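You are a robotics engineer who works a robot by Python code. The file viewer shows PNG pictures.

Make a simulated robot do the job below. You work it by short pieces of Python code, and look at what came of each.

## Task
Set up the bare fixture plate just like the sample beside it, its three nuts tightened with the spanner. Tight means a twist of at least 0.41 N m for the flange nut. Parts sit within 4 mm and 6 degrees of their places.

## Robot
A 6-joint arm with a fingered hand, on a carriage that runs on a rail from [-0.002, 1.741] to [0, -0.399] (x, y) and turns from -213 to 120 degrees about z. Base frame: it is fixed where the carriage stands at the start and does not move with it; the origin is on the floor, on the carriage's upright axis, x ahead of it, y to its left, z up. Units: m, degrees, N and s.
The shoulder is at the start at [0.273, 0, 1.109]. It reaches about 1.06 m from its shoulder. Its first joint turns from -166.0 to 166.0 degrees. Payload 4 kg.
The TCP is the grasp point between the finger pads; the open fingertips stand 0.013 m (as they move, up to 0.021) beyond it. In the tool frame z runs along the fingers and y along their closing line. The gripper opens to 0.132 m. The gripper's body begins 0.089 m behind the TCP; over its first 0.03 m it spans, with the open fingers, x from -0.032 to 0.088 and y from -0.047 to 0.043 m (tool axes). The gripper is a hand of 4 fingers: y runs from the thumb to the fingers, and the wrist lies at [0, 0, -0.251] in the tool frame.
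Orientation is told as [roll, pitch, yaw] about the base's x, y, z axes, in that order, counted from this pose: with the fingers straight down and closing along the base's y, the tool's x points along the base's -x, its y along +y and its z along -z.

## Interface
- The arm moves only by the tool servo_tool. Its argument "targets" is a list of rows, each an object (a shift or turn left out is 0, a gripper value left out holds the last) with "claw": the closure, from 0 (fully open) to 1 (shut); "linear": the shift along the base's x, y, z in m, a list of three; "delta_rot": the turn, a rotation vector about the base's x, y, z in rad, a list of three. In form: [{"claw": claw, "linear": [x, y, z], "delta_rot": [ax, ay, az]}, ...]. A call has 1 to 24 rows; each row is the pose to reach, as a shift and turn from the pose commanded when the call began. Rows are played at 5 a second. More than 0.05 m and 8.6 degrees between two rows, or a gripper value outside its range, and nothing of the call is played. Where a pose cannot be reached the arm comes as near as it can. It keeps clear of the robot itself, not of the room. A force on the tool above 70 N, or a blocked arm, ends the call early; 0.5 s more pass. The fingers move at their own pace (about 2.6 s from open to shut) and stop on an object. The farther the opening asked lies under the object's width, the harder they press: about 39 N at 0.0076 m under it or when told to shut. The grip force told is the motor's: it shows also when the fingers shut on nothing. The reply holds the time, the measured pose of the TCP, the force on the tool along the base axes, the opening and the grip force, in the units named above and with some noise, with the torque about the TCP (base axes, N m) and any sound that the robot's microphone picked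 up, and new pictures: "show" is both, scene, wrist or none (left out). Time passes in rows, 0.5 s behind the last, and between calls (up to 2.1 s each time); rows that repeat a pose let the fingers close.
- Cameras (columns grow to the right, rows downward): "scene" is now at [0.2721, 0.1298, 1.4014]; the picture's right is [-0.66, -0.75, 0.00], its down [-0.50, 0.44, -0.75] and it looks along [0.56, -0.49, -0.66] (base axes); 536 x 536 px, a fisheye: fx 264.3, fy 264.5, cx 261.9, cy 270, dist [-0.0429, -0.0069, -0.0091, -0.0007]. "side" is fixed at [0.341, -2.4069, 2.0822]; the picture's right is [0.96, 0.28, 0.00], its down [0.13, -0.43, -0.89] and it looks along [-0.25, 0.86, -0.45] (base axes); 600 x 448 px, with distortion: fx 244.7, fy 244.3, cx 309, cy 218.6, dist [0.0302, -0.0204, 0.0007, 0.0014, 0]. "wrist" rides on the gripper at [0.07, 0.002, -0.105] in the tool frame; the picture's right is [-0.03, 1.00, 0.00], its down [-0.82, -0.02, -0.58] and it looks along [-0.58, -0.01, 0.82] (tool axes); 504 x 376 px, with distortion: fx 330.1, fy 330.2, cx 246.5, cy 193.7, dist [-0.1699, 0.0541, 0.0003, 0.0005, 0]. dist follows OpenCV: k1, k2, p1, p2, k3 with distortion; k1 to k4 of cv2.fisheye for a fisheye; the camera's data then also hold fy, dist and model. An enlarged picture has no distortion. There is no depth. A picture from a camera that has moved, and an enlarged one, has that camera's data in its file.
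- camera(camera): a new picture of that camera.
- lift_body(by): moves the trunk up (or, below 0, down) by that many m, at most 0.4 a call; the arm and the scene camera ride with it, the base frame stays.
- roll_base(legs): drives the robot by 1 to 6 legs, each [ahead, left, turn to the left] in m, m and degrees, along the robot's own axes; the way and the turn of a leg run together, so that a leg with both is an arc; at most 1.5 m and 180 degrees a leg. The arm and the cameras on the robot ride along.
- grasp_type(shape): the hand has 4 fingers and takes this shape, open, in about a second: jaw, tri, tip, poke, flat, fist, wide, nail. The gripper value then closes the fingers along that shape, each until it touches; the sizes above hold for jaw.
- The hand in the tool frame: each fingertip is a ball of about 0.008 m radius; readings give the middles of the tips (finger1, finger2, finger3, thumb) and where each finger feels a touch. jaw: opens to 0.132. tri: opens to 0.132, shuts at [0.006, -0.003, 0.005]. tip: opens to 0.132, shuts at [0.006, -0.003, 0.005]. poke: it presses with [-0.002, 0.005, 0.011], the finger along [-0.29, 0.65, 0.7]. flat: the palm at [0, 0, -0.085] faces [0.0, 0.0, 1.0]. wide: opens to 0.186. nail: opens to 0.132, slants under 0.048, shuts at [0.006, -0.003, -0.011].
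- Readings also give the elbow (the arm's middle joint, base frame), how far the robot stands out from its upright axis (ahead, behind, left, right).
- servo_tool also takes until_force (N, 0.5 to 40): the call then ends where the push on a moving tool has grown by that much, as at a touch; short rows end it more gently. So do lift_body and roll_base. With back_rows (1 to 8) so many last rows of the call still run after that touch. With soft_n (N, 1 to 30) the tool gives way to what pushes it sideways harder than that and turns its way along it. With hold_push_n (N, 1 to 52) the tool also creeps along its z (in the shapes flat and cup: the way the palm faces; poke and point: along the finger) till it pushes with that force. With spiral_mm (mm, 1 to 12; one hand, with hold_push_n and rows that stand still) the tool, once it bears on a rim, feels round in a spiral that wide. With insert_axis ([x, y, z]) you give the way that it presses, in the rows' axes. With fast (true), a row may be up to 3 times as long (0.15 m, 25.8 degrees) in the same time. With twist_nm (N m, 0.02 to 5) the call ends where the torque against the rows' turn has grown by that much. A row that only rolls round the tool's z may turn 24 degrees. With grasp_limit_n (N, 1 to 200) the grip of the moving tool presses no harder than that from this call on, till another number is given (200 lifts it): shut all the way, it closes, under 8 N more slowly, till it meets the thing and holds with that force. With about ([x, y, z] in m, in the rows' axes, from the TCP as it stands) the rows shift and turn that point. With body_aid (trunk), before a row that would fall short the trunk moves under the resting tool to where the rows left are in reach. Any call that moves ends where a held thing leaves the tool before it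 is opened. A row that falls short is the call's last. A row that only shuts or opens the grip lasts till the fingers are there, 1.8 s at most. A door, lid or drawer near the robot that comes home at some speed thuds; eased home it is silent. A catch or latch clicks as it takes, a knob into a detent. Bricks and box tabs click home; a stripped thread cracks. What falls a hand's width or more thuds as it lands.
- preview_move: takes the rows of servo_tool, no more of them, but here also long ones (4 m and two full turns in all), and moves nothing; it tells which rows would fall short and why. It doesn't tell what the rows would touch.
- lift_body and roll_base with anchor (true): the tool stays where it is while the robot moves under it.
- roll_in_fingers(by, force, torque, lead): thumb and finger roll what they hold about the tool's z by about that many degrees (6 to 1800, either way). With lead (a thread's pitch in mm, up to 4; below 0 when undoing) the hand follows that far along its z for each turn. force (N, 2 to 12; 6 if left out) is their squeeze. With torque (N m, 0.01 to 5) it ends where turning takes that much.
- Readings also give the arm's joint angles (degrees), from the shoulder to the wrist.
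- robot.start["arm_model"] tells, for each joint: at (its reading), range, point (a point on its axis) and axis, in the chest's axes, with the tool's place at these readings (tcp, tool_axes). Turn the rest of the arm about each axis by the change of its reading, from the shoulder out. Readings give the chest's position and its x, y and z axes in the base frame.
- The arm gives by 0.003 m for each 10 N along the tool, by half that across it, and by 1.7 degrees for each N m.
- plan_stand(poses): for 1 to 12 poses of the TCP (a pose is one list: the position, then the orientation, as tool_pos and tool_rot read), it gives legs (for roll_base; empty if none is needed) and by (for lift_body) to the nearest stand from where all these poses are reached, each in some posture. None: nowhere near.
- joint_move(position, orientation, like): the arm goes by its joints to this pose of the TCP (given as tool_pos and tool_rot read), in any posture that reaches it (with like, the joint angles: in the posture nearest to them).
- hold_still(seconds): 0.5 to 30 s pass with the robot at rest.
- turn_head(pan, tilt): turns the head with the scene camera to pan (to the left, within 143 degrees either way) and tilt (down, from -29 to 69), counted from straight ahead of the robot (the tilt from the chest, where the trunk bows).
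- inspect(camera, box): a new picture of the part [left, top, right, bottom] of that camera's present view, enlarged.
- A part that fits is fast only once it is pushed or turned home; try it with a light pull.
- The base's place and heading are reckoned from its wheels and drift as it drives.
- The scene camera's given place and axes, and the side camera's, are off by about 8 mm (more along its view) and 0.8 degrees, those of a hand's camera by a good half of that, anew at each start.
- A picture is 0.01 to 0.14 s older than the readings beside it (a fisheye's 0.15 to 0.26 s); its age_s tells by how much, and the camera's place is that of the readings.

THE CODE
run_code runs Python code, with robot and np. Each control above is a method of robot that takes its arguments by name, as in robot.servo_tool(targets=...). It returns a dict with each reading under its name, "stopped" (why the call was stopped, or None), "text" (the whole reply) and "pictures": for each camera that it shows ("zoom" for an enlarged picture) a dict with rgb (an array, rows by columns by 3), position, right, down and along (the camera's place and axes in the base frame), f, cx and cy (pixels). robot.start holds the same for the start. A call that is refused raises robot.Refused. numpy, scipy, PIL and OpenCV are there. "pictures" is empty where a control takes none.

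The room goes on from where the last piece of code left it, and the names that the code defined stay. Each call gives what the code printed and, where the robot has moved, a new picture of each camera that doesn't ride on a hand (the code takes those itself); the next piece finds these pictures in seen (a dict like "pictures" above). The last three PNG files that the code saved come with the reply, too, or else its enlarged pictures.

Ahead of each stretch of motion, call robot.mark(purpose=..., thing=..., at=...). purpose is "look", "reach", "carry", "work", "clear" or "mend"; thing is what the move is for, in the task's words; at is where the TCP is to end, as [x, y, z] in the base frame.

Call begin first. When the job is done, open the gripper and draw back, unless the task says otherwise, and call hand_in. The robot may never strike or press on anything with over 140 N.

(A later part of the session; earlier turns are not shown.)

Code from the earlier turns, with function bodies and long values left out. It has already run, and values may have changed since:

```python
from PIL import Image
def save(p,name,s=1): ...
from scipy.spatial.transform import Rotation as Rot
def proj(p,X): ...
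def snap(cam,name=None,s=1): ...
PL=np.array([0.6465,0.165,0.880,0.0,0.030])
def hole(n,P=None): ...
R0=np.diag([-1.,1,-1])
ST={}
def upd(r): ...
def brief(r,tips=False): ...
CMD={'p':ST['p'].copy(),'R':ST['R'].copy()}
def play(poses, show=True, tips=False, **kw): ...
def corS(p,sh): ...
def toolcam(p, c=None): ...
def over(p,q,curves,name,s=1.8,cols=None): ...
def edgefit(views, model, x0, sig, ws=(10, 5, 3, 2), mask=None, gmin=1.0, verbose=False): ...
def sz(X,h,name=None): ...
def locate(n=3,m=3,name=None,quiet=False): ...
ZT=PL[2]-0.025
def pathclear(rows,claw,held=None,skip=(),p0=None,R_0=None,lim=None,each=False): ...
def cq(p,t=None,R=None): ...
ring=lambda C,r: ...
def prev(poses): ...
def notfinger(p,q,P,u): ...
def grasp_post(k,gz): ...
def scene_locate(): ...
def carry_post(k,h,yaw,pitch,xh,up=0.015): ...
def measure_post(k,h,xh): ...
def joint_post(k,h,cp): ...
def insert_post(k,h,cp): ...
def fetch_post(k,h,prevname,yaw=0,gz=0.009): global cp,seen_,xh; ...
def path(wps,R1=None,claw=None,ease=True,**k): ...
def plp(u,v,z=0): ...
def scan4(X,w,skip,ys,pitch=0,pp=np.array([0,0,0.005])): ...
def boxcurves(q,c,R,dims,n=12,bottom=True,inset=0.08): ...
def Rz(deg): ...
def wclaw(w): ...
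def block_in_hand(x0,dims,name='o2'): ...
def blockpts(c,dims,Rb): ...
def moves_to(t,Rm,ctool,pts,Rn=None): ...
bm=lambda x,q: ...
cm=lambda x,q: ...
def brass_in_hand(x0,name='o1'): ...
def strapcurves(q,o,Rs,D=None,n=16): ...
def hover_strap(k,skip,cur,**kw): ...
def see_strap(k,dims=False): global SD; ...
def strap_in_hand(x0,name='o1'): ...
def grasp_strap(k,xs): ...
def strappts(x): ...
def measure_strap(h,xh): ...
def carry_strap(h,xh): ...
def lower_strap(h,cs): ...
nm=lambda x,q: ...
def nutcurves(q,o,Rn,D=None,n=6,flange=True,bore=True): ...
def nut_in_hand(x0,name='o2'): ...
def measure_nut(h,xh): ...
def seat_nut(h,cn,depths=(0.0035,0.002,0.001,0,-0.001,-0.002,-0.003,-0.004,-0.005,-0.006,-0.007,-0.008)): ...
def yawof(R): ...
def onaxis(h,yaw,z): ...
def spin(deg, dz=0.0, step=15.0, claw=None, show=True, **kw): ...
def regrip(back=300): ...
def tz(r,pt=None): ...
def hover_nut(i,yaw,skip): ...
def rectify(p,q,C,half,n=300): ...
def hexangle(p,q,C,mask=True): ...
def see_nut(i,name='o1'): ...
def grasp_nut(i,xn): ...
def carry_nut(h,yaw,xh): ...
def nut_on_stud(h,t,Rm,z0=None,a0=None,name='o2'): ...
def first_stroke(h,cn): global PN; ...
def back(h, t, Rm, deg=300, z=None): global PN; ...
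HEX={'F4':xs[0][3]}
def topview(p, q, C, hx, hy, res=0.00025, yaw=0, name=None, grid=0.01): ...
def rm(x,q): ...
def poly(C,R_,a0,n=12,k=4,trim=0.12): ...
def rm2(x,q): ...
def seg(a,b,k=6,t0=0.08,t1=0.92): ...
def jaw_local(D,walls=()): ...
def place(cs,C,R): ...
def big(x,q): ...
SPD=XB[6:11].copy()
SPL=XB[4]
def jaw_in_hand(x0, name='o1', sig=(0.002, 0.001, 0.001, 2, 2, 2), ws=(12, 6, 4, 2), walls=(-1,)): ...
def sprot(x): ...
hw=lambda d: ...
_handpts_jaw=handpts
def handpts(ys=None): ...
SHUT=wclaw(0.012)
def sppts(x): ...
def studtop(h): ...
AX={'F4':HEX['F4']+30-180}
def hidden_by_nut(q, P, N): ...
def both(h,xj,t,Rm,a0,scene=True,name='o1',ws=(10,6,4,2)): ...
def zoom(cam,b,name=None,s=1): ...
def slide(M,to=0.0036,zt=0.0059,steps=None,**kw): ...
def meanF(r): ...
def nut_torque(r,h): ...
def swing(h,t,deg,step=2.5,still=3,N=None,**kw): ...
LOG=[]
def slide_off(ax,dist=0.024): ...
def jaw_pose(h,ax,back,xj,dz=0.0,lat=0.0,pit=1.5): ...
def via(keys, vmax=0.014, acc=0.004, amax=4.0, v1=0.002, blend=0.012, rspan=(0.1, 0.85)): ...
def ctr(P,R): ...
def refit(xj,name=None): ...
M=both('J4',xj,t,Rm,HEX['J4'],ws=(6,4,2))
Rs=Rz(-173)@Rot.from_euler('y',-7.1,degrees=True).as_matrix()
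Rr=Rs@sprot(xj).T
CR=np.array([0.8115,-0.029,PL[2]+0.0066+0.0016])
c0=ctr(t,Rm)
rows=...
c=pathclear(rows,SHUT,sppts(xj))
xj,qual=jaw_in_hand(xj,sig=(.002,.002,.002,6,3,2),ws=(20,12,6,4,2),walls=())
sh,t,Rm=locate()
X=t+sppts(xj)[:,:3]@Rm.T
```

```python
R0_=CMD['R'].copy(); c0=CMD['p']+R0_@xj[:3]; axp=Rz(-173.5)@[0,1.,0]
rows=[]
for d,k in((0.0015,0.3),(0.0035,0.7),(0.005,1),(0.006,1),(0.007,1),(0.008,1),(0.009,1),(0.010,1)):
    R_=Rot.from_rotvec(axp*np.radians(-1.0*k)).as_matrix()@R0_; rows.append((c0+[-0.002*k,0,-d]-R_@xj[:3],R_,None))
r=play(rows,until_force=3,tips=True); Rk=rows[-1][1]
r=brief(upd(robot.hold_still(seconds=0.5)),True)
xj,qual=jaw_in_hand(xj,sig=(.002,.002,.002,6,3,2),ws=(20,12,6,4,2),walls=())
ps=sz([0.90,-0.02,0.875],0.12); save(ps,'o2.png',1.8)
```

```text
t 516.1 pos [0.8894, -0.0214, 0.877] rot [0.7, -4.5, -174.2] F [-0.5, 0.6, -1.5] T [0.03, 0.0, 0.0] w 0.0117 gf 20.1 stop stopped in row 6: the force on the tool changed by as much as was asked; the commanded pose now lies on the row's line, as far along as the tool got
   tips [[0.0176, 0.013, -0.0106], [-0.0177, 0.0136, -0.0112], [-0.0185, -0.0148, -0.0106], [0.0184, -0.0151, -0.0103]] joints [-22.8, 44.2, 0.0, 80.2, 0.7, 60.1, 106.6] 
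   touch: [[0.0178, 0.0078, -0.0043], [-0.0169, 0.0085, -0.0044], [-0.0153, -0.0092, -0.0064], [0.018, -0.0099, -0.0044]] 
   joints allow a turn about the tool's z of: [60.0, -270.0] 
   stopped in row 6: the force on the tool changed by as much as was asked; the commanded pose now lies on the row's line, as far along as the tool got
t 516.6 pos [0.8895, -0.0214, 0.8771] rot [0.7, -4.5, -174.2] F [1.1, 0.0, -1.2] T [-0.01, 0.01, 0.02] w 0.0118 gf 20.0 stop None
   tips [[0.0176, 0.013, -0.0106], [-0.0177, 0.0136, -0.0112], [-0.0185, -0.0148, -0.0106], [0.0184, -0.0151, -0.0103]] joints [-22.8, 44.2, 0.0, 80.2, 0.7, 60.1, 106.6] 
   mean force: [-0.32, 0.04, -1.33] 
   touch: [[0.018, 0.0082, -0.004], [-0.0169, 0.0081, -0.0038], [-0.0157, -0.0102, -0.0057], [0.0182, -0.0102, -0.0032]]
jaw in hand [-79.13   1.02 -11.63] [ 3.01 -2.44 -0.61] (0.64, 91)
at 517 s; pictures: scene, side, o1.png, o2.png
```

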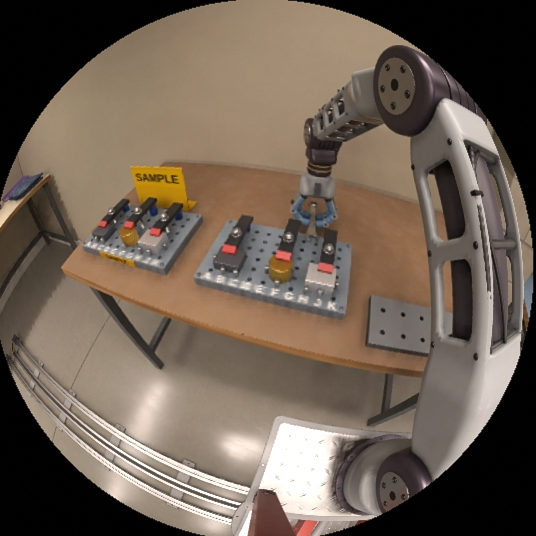

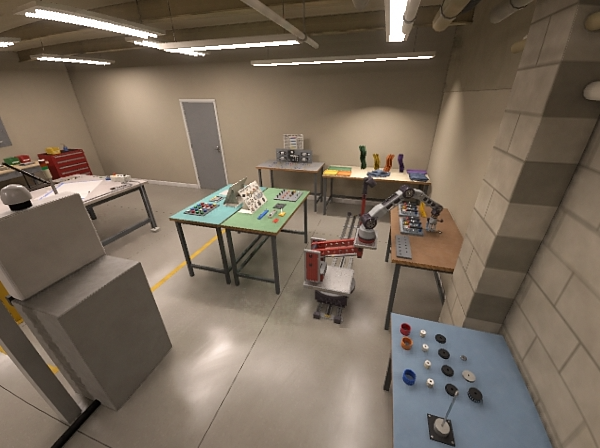

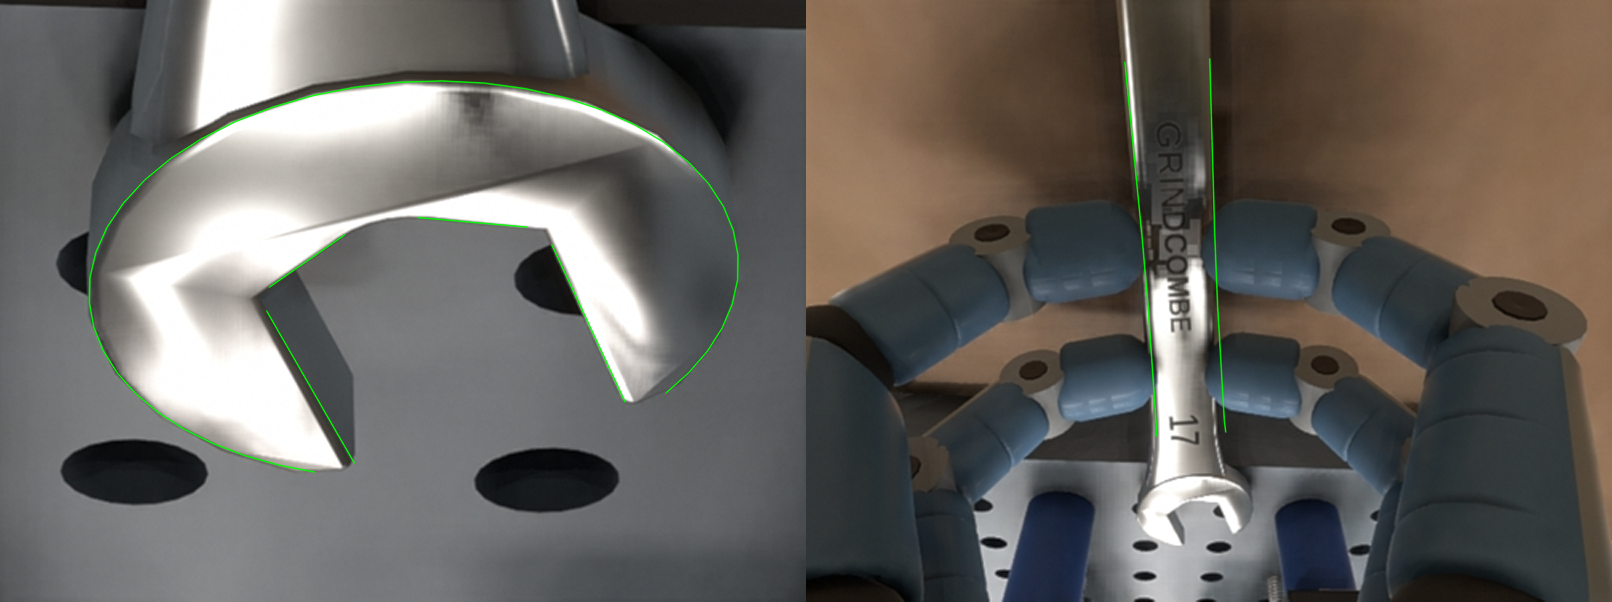

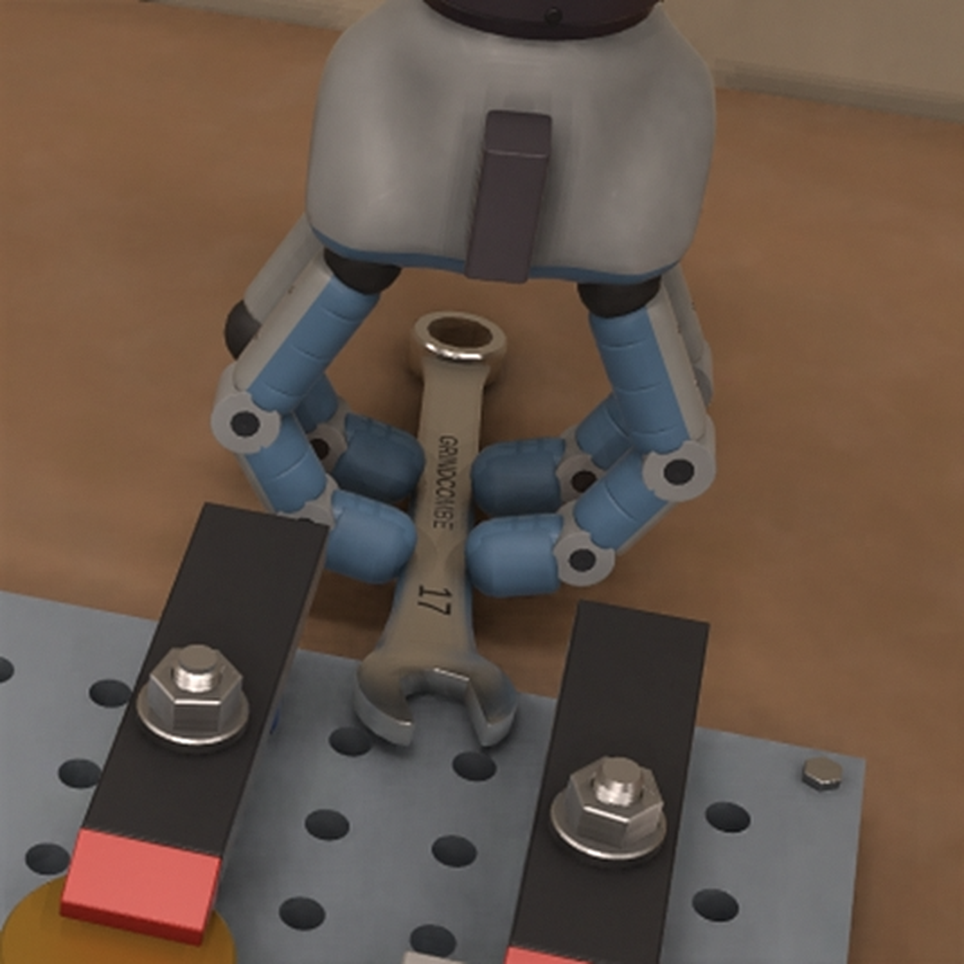

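```python
CMD['p']=ST['p']-[0.001,0.0004,0.0004]; CMD['R']=ST['R'].copy(); P0=CMD['p'].copy(); Rk=CMD['R'].copy()
NO=wclaw(0.034); Rg=Rz(-173.6)@Rot.from_euler('y',-7.0,degrees=True).as_matrix()@np.diag([-1.,1,-1])
r=play([(P0-[0,0,0.0012],Rk,None),(P0-[0,0,0.0015],Rk,None),(P0-[0,0,0.0015],Rk,NO)],tips=True)
xs_,qual=jaw_in_hand(xj,sig=(.002,.002,.002,6,3,2),ws=(20,12,6,4,2),walls=(),name=None)
Cw=CMD['p']+CMD['R']@xs_[:3]; Rw=CMD['R']@sprot(xs_); print(Cw,Rot.from_matrix(Rw).as_euler('xyz',degrees=True))
JX=0.090; e=Rot.from_matrix(Rw).as_euler('xyz',degrees=True); Rg=Rot.from_euler('xyz',[np.clip(e[0],-1.5,1.5),-7.1,e[2]],degrees=True).as_matrix()@np.diag([-1.,1,-1])
XJ0=np.array([-JX,0,0.005-0.0033,0,0,0]); G=Cw-Rg@XJ0[:3]; print(G)
assert abs(G[2]-0.883)<0.003
play(path([np.r_[G[:2],0.8885]],Rg,vmax=0.008,acc=0.004),tips=True)
brief(upd(robot.grasp_type(shape='jaw')),True)
xs_,qual=jaw_in_hand(XJ0+[0,0,0.8885-G[2],0,0,0],sig=(.002,.002,.002,3,2,2),ws=(20,12,6,4,2),walls=())
```

```text
t 518.5 pos [0.8879, -0.0189, 0.8748] rot [0.7, -4.5, -174.2] F [0.8, 1.0, -0.1] T [0.01, 0.02, -0.03] w 0.033 gf 0.2 stop None
   tips [[0.0175, 0.0258, -0.0113], [-0.0183, 0.025, -0.011], [-0.0171, -0.0246, -0.0108], [0.0188, -0.0259, -0.0114]] joints [-22.9, 44.3, 0.0, 80.2, 0.7, 59.9, 106.7] 
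   joints allow a turn about the tool's z of: [60.0, -270.0]
jaw in hand [-78.48   1.66 -13.39] [ 1.45 -1.82 -0.85] (0.57, 100)
[ 0.8119 -0.0311  0.8947] [  -0.8296   -6.3239 -173.3429]
[ 0.9008 -0.0207  0.8853]
t 519.5 pos [0.9011, -0.0183, 0.8895] rot [-0.5, -7.4, -173.3] F [-0.4, 0.0, -0.6] T [0.01, 0.02, 0.01] w 0.033 gf 0.0 stop None
   tips [[0.0175, 0.0258, -0.0113], [-0.0183, 0.025, -0.011], [-0.0171, -0.0246, -0.0108], [0.0188, -0.0259, -0.0114]] joints [-21.8, 46.5, 0.0, 73.8, 2.8, 66.7, 103.8] 
   joints allow a turn about the tool's z of: [60.0, -270.0]
t 520.4 pos [0.901, -0.0183, 0.8894] rot [-0.5, -7.4, -173.3] F [-0.7, 0.3, 1.0] T [0.05, 0.01, -0.02] w 0.1278 gf 0.1 stop None
   tips [[0.0181, 0.0736, 0.0058], [-0.0185, 0.0732, 0.005], [-0.018, -0.0733, 0.0062], [0.0189, -0.0734, 0.0065]] joints [-21.8, 46.5, 0.0, 73.8, 2.7, 66.7, 103.9]
jaw in hand [-89.43   0.15   5.78] [ 0.13  0.8  -0.41] (0.58, 104)
at 520 s; pictures: scene, side, o1.png
```

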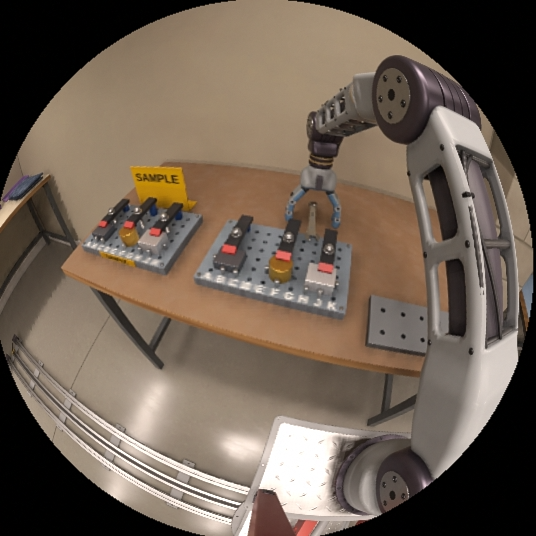

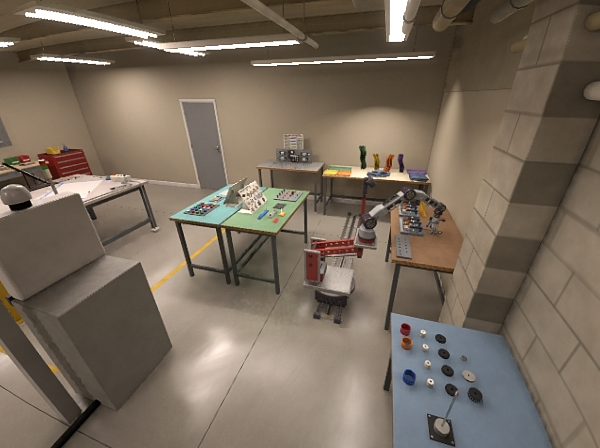

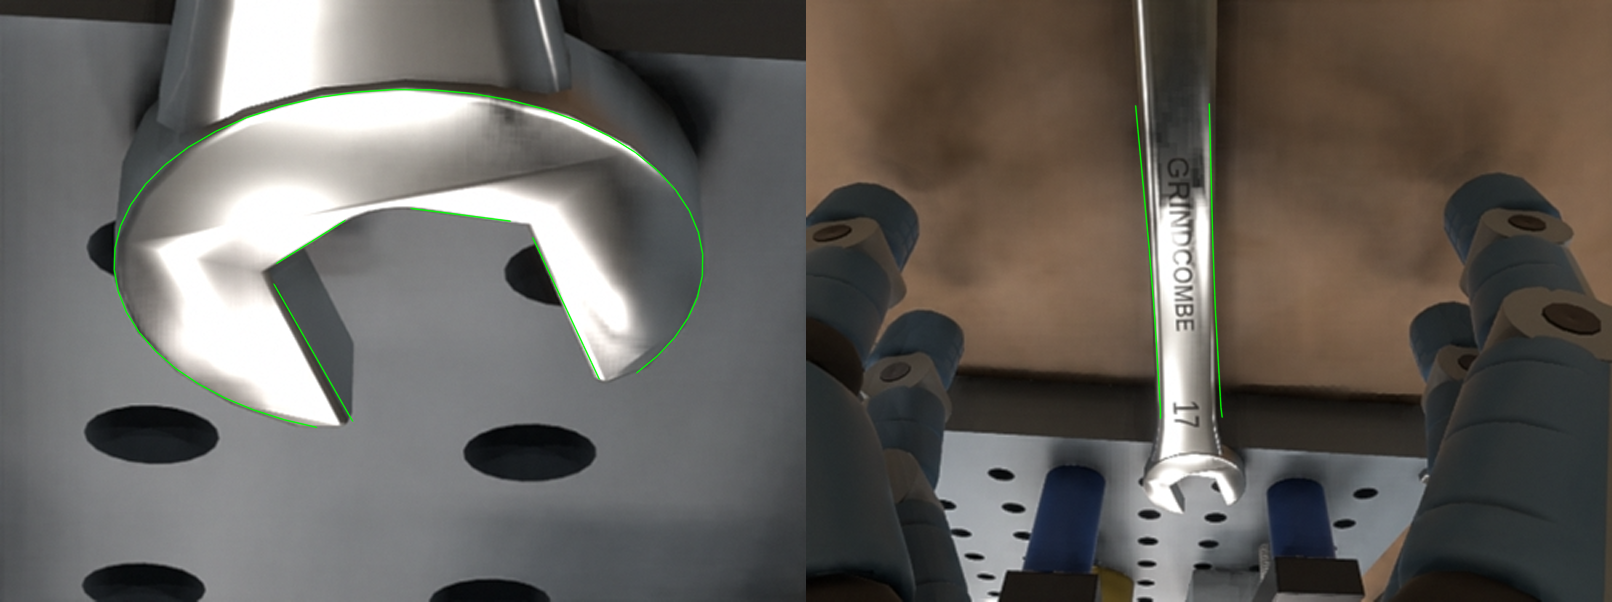

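```python
shs=scene_locate(); t1,R1_=ST['p']-[0.001,0.0004,0.0006],ST['R'].copy()
f=snap('wrist'); u=proj(toolcam(f),xs_[:3])[0]
pj=zoom('wrist',[u[0]-44,u[1]-33,u[0]+44,u[1]+33]); ph=zoom('wrist',[u[0]-110,u[1]-70,u[0]+110,u[1]+75])
Cg=np.array([0.8105,-0.030,0.8927]); hd=Rz(-173.4)@[1.,0,0]; Cr=Cg-hd*SPL*0.992; Cr[2]=ZT+0.0125
psj=sz(Cg,0.03); psr=sz(Cr,0.03)
views=[(pj,cq(pj,t1,R1_)),(ph,cq(ph,t1,R1_)),(psj,corS(psj,shs)),(psr,corS(psr,shs))]
for k,(p,q) in zip(('wj','wp','sj','sr'),views): q['k']=k
cam0=views[0][1]['position']
def big2(x,q):
    Rs=Rot.from_euler('xyz',x[3:6],degrees=True).as_matrix(); k=q['k']
    if k[1]=='j': cs=place(jaw_local(SPD),x[:3],Rs@Rz(15))
    elif k=='sr': cs=place(poly([-SPL,0,0.0018],0.0097,0)+[ring(np.array([-SPL,0,0.0018]),0.0134)],x[:3],Rs)
    else:
        c=np.r_[hole('G6')[0]+0.03,0,PL[2]]
        cs=[ring(hole(a),0.0052)[::2] for a in('G5','H5','G4','H4','E6','K6','E5','K5')]+[seg(c+[0,0.0,0],c+[0,0.04,0],8),seg(c+[0,-0.055,0],c+[0,-0.095,0],8)]
    if k[0]=='w':
        Rd=Rot.from_rotvec(np.radians(x[9:12])).as_matrix(); cs=[(c-cam0-x[6:9])@Rd+cam0 for c in cs]
    return cs
x,qual=edgefit(views,big2,np.r_[Cg,-0.8,-7.1,-173.4,np.zeros(6)],[.002,.002,.002,1.5,1,1,.001,.001,.001,.2,.2,.2],ws=(14,8,5,3,2),mask=lambda p,q,P,u: notfinger(p,q,P,u) if q['k']=='wp' else np.ones(len(P),bool))
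print(x[:3],x[3:6],x[6:9]*1e3,x[9:],qual)
Rd=Rot.from_rotvec(np.radians(x[9:12])).as_matrix(); Rtrue=Rd@R1_; ttrue=cam0+x[6:9]+Rd@(t1-cam0); Rs=Rot.from_euler('xyz',x[3:6],degrees=True).as_matrix()
print('true tool',ttrue,'cmd-true',(CMD['p']-ttrue)*1e3)
for d in(0,0.072,0.108): print(d,(Rtrue.T@(x[:3]+Rs@[-d,0,-0.0033]-ttrue)*1e3).round(2))
print('ring underside over ZT',(x[:3]+Rs@[-SPL-0.013,0,-0.0085])[2]-ZT)
Image.fromarray(np.hstack([over(p,q,big2(x,q),None,1.6) for p,q in views[:2]])).save('o1.png'); Image.fromarray(np.hstack([over(p,q,big2(x,q),None,3)[550:1050,500:1100] for p,q in views[2:]])).save('o2.png')
```

```text
[ 0.81   -0.0301  0.8928] [  -0.6717   -7.1479 -173.6038] [-0.1521 -0.2247 -1.6816] [-0.0153  0.1222  0.1527] (0.92, 327)
true tool [ 0.8997 -0.0192  0.8873] cmd-true [ 1.123  -1.5599  1.2019]
0 [-90.28   0.21   9.7 ]
0.072 [-18.28   0.77   9.22]
0.108 [17.72  1.05  8.98]
ring underside over ZT 0.0008867580253493212
at 520 s; pictures: o1.png, o2.png
```

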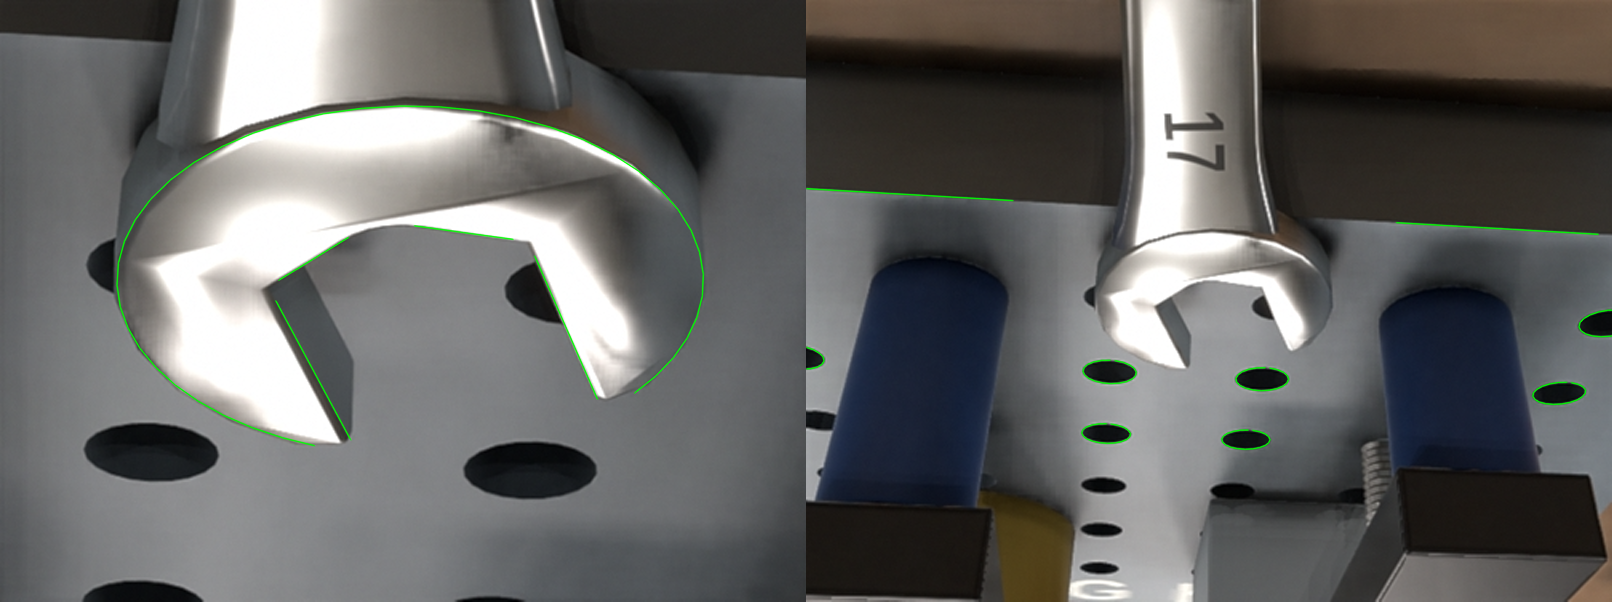

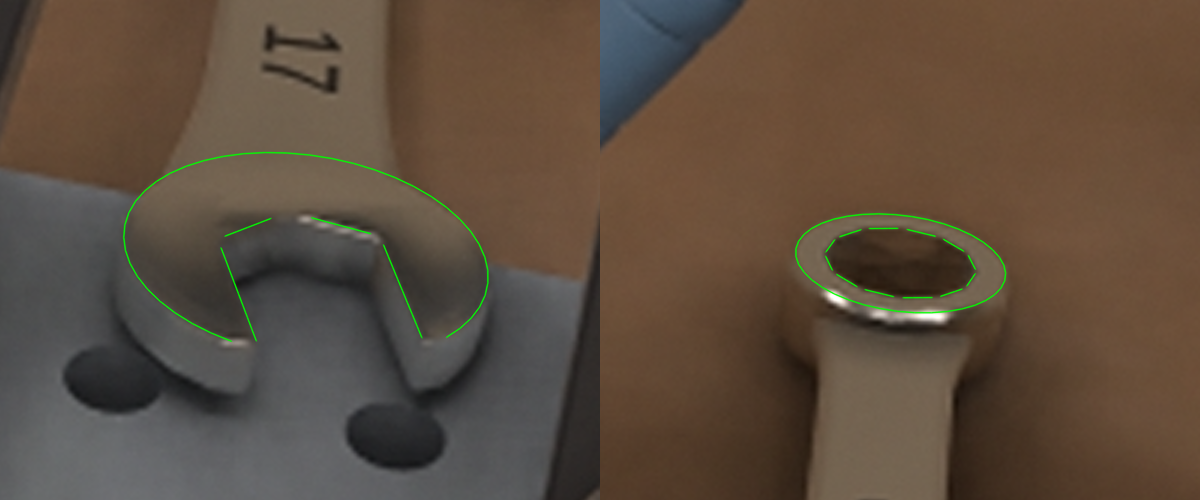

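```python
handpts=_handpts_jaw; SHUT=wclaw(0.013)
CMD['p']=ttrue.copy(); CMD['R']=Rtrue.copy(); P0=CMD['p'].copy(); Rk=CMD['R'].copy(); dP=Rk@[0,0.0009,0.0044]
robot.mark(purpose='reach',thing='spanner',at=list(P0+dP))
r=play([(P0+dP*k,Rk,wclaw(0.03)) for k in(0,0,0,0.1,0.3,0.55,0.8,0.95,1)]+[(P0+dP,Rk,1.0)]*4,grasp_limit_n=28,tips=True)
for _ in range(2):
    if ST['r']['finger_force']>22: break
    brief(upd(robot.hold_still(seconds=0.7)),True)
xj,qual=jaw_in_hand(np.r_[-0.0903,-0.0007,0.002,0,0.3,-0.4],sig=(.001,.001,.001,2,1,1),ws=(12,6,4,2),walls=())
```

```text
t 525.5 pos [0.9006, -0.0191, 0.8834] rot [-0.5, -7.4, -173.3] F [0.2, 0.6, -1.0] T [0.0, 0.0, 0.0] w 0.0127 gf 28.1 stop None
   tips [[0.0178, 0.015, 0.0051], [-0.0179, 0.0138, 0.0054], [-0.0182, -0.0127, 0.004], [0.0195, -0.0115, 0.004]] joints [-21.7, 46.7, 0.0, 74.2, 2.7, 66.0, 103.8] 
   mean force: [-0.09, -0.15, 0.07] 
   touch: [[0.0196, 0.01, 0.0041], [-0.018, 0.0088, 0.0048], [-0.0189, -0.0085, 0.0035], [0.019, -0.0069, 0.0038]] 
   joints allow a turn about the tool's z of: [60.0, -270.0]
jaw in hand [-89.8   -0.11   0.16] [0.24 0.76 1.08] (0.61, 93)
at 526 s; pictures: scene, side, o1.png
```

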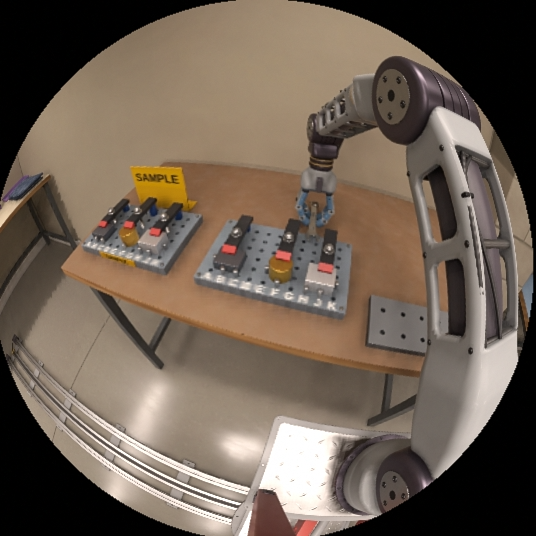

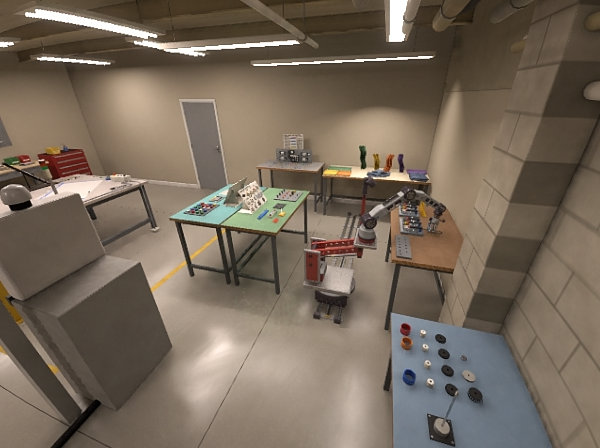

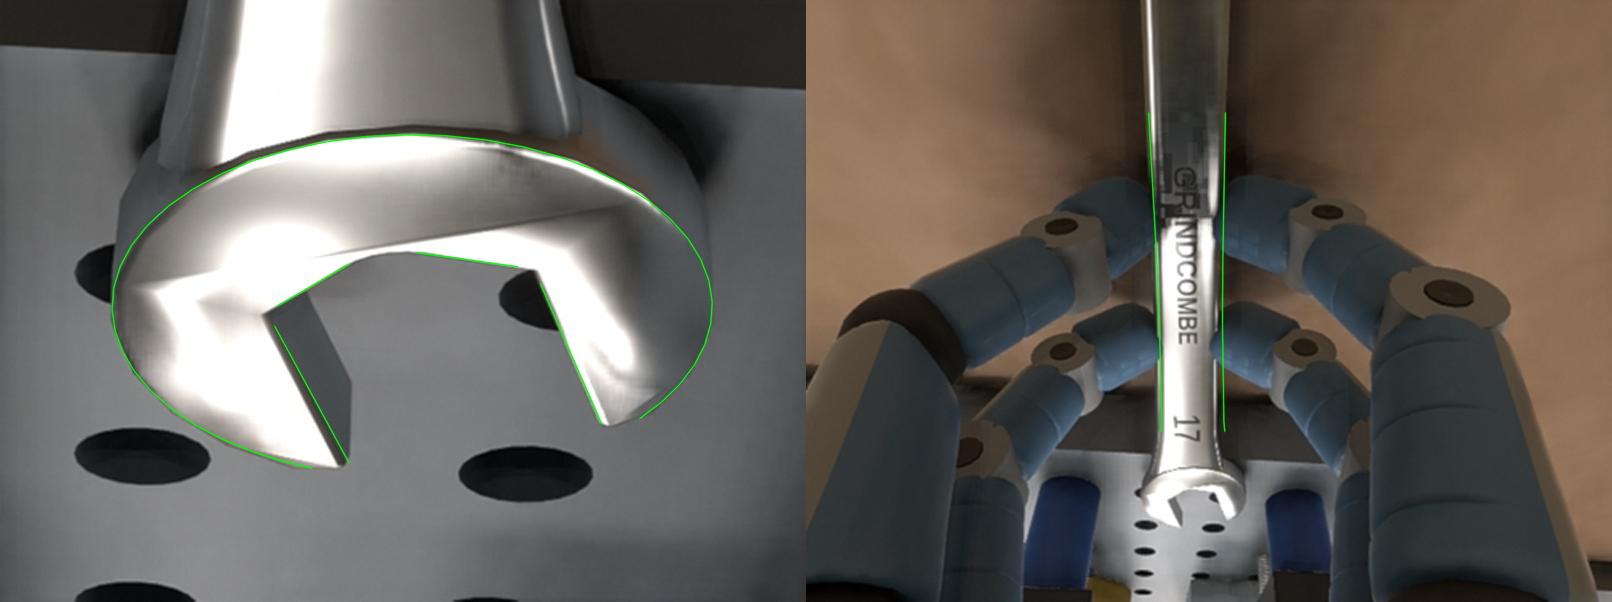

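```python
xj=np.r_[-0.0903,-0.0001,0.0007,0.2,0.4,1.0]; HEX['J4']=-8.0; AX['J4']=HEX['J4']+30-180; PIT=2.5
for d in range(0,51,10):
    P_,R_=jaw_pose('J4',AX['J4']-d,0.0036,xj,pit=PIT); c=pathclear([(P_,R_,None)],SHUT,None,skip=('nutJ4','hexJ4','studJ4'),p0=P_,R_0=R_); print(d,Rot.from_matrix(R_@R0.T).as_euler('xyz',degrees=True).round(1),sorted((v,k) for k,v in c.items())[:2])
Pg,Rg=jaw_pose('J4',AX['J4'],0.028,xj,0.001,pit=PIT); cg=ctr(Pg,Rg); c0=ctr(CMD['p'],CMD['R']); ca=ctr(*jaw_pose('J4',AX['J4'],0.045,xj,0.007,pit=PIT))
rows=via(([np.r_[c0[:2],ca[2]+0.003],ca,cg],Rg),blend=[0.014,0.01],vmax=0.014,acc=0.004,amax=2.5,rspan=(0.05,0.6))
c=pathclear(rows[1:],SHUT,sppts(xj),p0=rows[0][0],R_0=rows[0][1]); print(len(rows),sorted((v,k) for k,v in c.items())[:6]); print(prev([(a,b) for a,b,_ in rows[:24]]))
assert min(v for k,v in c.items() if k not in('plate','table'))>3
robot.mark(purpose='carry',thing='spanner',at=list(jaw_pose('J4',AX['J4'],0.0036,xj,pit=PIT)[0]))
play(rows,tips=True)
robot.hold_still(seconds=0.5)
sh,t,Rm=locate(); M=both('J4',xj,t,Rm,HEX['J4'],ws=(16,10,6,4,2))
```

```text
0 [  -0.4    2.  -172. ] [(1.9, 'strapJ4'), (14.1, 'postmid')]
10 [ -0.4   2.  178. ] [(1.9, 'strapJ4'), (15.1, 'postmid')]
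20 [ -0.4   2.  168. ] [(2.2, 'strapJ4'), (14.3, 'postmid')]
30 [ -0.4   2.  158. ] [(2.1, 'strapJ4'), (15.2, 'postmid')]
40 [ -0.4   2.  148. ] [(6.9, 'strapJ4'), (19.2, 'postmid')]
50 [ -0.4   2.  138. ] [(15.5, 'strapJ4'), (26.2, 'postmid')]
12 [(5.7, 'strapJ4'), (5.9, 'nutJ4'), (6.0, 'hexJ4'), (9.3, 'plate'), (10.8, 'studJ4'), (11.1, 'table')]
every row is in reach
t 528.3 pos [0.8506, -0.0498, 0.9453] rot [-0.8, 2.1, -172.1] F [0.2, 0.2, -2.1] T [0.02, -0.06, -0.01] w 0.0126 gf 28.2 stop None
   tips [[0.0178, 0.015, 0.0051], [-0.0179, 0.0138, 0.0054], [-0.0182, -0.0127, 0.004], [0.0172, -0.0121, 0.0044]] joints [-21.7, 30.3, 0.0, 94.1, 0.4, 53.4, 103.6] 
   touch: [[0.0189, 0.0095, 0.005], [-0.0178, 0.0086, 0.0052], [-0.019, -0.0095, 0.0041], [0.017, -0.0066, 0.0052]] 
   joints allow a turn about the tool's z of: [60.0, -270.0]
holes 0 res 0.36 tool [ 0.8506 -0.0508  0.9455] rot [  -0.69    2.05 -172.05] cmd-tool [-0.8  0.2 -0.8]
jaw in hand [-91.6    0.47   1.04] [ 0.05 -0.53 -0.28] | nut off [ 0.14 -0.17  1.33] flat normal -6.5 scene [-0.24  0.13 -0.22] (0.72, 215)
  stud top in the jaw frame [27.22 -1.07  4.2 ] jaw rpy [  -0.32    1.67 -156.76] corner - jaw axis 0.28
at 529 s; pictures: scene, side, o1.png
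```

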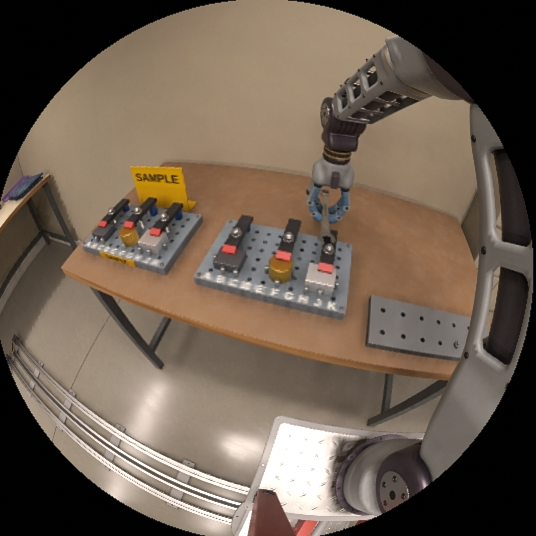

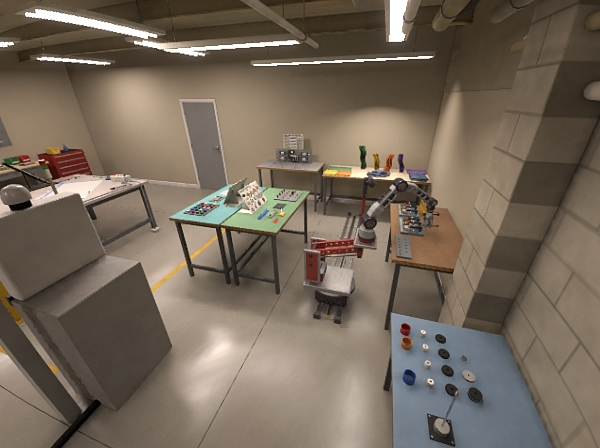

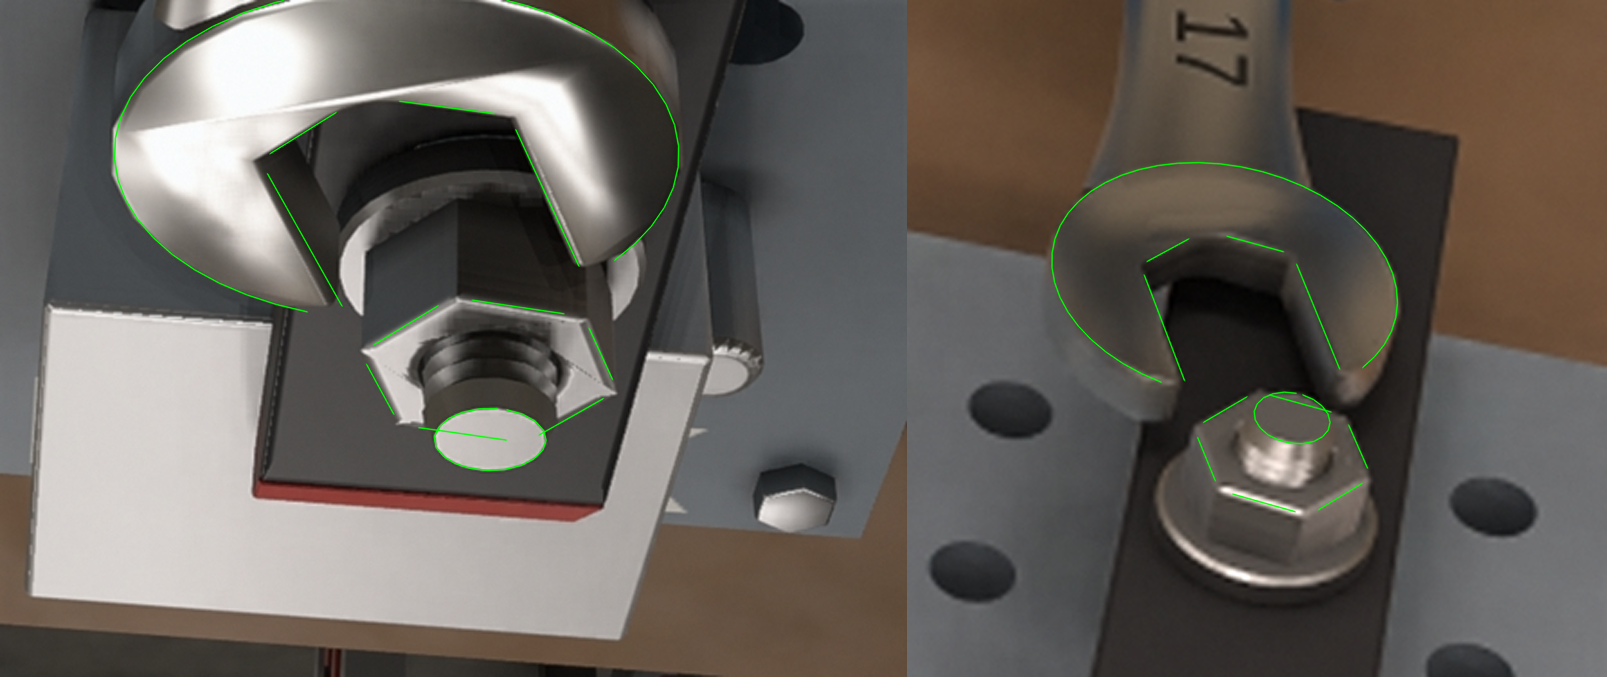

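```python
robot.mark(purpose='work',thing='flange nut',at=list(jaw_pose('J4',AX['J4'],0.0036,M['xj'],pit=PIT)[0]))
r=slide(M,zt=0.0044)
robot.hold_still(seconds=0.5)
sh,t,Rm=locate(); M=both('J4',M['xj'],t,Rm,M['a'])
```

```text
t 531.7 pos [0.8296, -0.0584, 0.9458] rot [-0.8, 2.1, -172.1] F [0.3, -0.1, -1.2] T [-0.02, -0.03, 0.04] w 0.0127 gf 28.3 stop None
   tips [[0.0178, 0.015, 0.0051], [-0.0179, 0.0138, 0.0054], [-0.0182, -0.0127, 0.004], [0.0172, -0.0121, 0.0044]] joints [-21.8, 27.5, 0.0, 98.8, 0.4, 51.4, 103.6] 
   touch: [[0.0196, 0.0106, 0.0055], [-0.0184, 0.0093, 0.0046], [-0.0183, -0.0097, 0.0042], [0.0186, -0.0073, 0.006]] 
   joints allow a turn about the tool's z of: [60.0, -270.0]
holes 4 res 0.16 tool [ 0.8282 -0.0591  0.9448] rot [  -0.82    1.96 -172.11] cmd-tool [-0.5  0.1 -0.3]
jaw in hand [-91.09   0.61   0.77] [ 0.09 -0.06  0.53] | nut off [-0.06 -0.14  0.94] flat normal -9.0 scene [-0.13  0.12  0.2 ] (0.65, 222)
  stud top in the jaw frame [ 3.97 -0.01  4.06] jaw rpy [  -0.41    2.07 -157.63] corner - jaw axis -1.41
at 532 s; pictures: scene, side, o1.png
```

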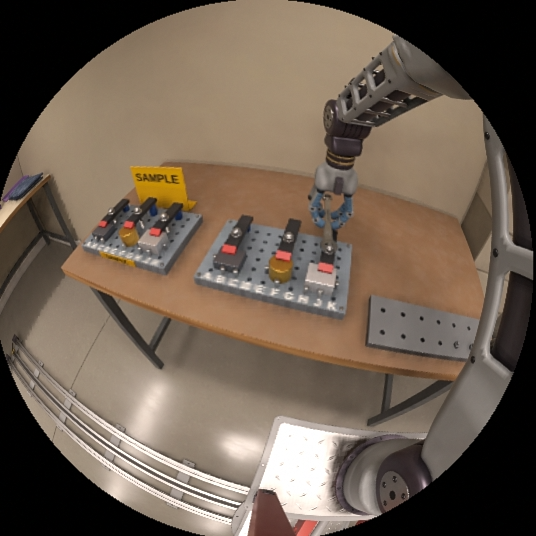

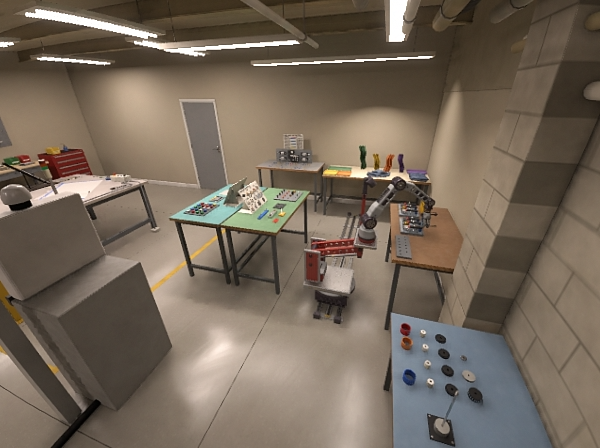

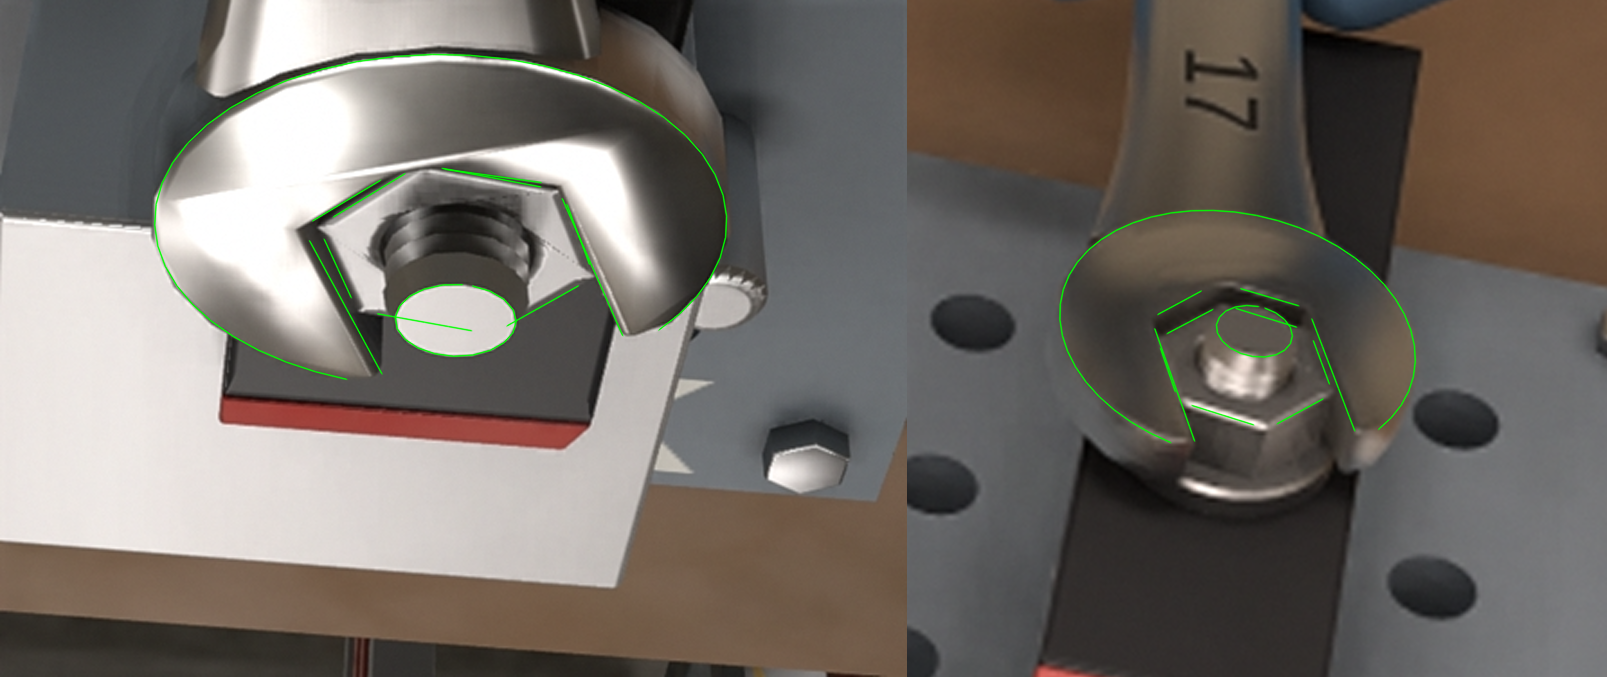

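```python
a_start=M['a']; SW=0
t2,d,T=swing('J4',t,-35,until_force=7.5); SW+=d
r=upd(robot.hold_still(seconds=0.5)); T2=nut_torque(r,'J4')
sh,t,Rm=locate(); t=t if len(sh['obs'])>=2 else ST['p']-[0.0007,0.0008,0.0005]
M=both('J4',M['xj'],t,Rm,M['a']+d+4); LOG.append(('J4',M['a'],T,T2)); print(M['a']-a_start)
```

```text
t 536.0 pos [0.8217, -0.1144, 0.945] rot [-1.0, 2.3, 153.0] F [1.9, 5.0, -0.2] T [-0.03, 0.0, 0.17] w 0.0127 gf 28.2 stop None
   tips [[0.0183, 0.0138, 0.0043], [-0.0179, 0.0138, 0.0054], [-0.0182, -0.0127, 0.004], [0.0185, -0.0128, 0.004]] joints [-17.2, 24.5, 0.0, 104.0, -1.1, 49.2, 134.8] 
   mean force: [2.8, 5.16, -0.87] 
   touch: [[0.0178, 0.0094, 0.0044], [-0.0171, 0.009, 0.0051], [-0.0198, -0.0098, 0.0038], [0.0192, -0.0086, 0.0059]] 
   joints allow a turn about the tool's z of: [30.0, -300.0]
  torque on the nut 0.733 (moment 0.17, tangential 5.86 N, radial 0.30 N, up -0.87 N)
  torque on the nut 0.744 (moment 0.21, tangential 5.56 N, radial -0.12 N, up -1.12 N)
holes 3 res 0.41 tool [ 0.8199 -0.1136  0.9442] rot [ -0.88   2.02 153.19] cmd-tool [-0.9 -1.7  0.3]
jaw in hand [-91.12   1.61   0.92] [-0.25 -0.17 -0.81] | nut off [-0.25  0.34  0.62] flat normal -38.1 scene [ 0.15 -0.25  0.39] (0.78, 227)
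  stud top in the jaw frame [ 3.76 -0.05  4.63] jaw rpy [ -0.1    1.95 169.01] corner - jaw axis 2.86
-29.08767503946271
at 537 s; pictures: scene, side, o1.png
```

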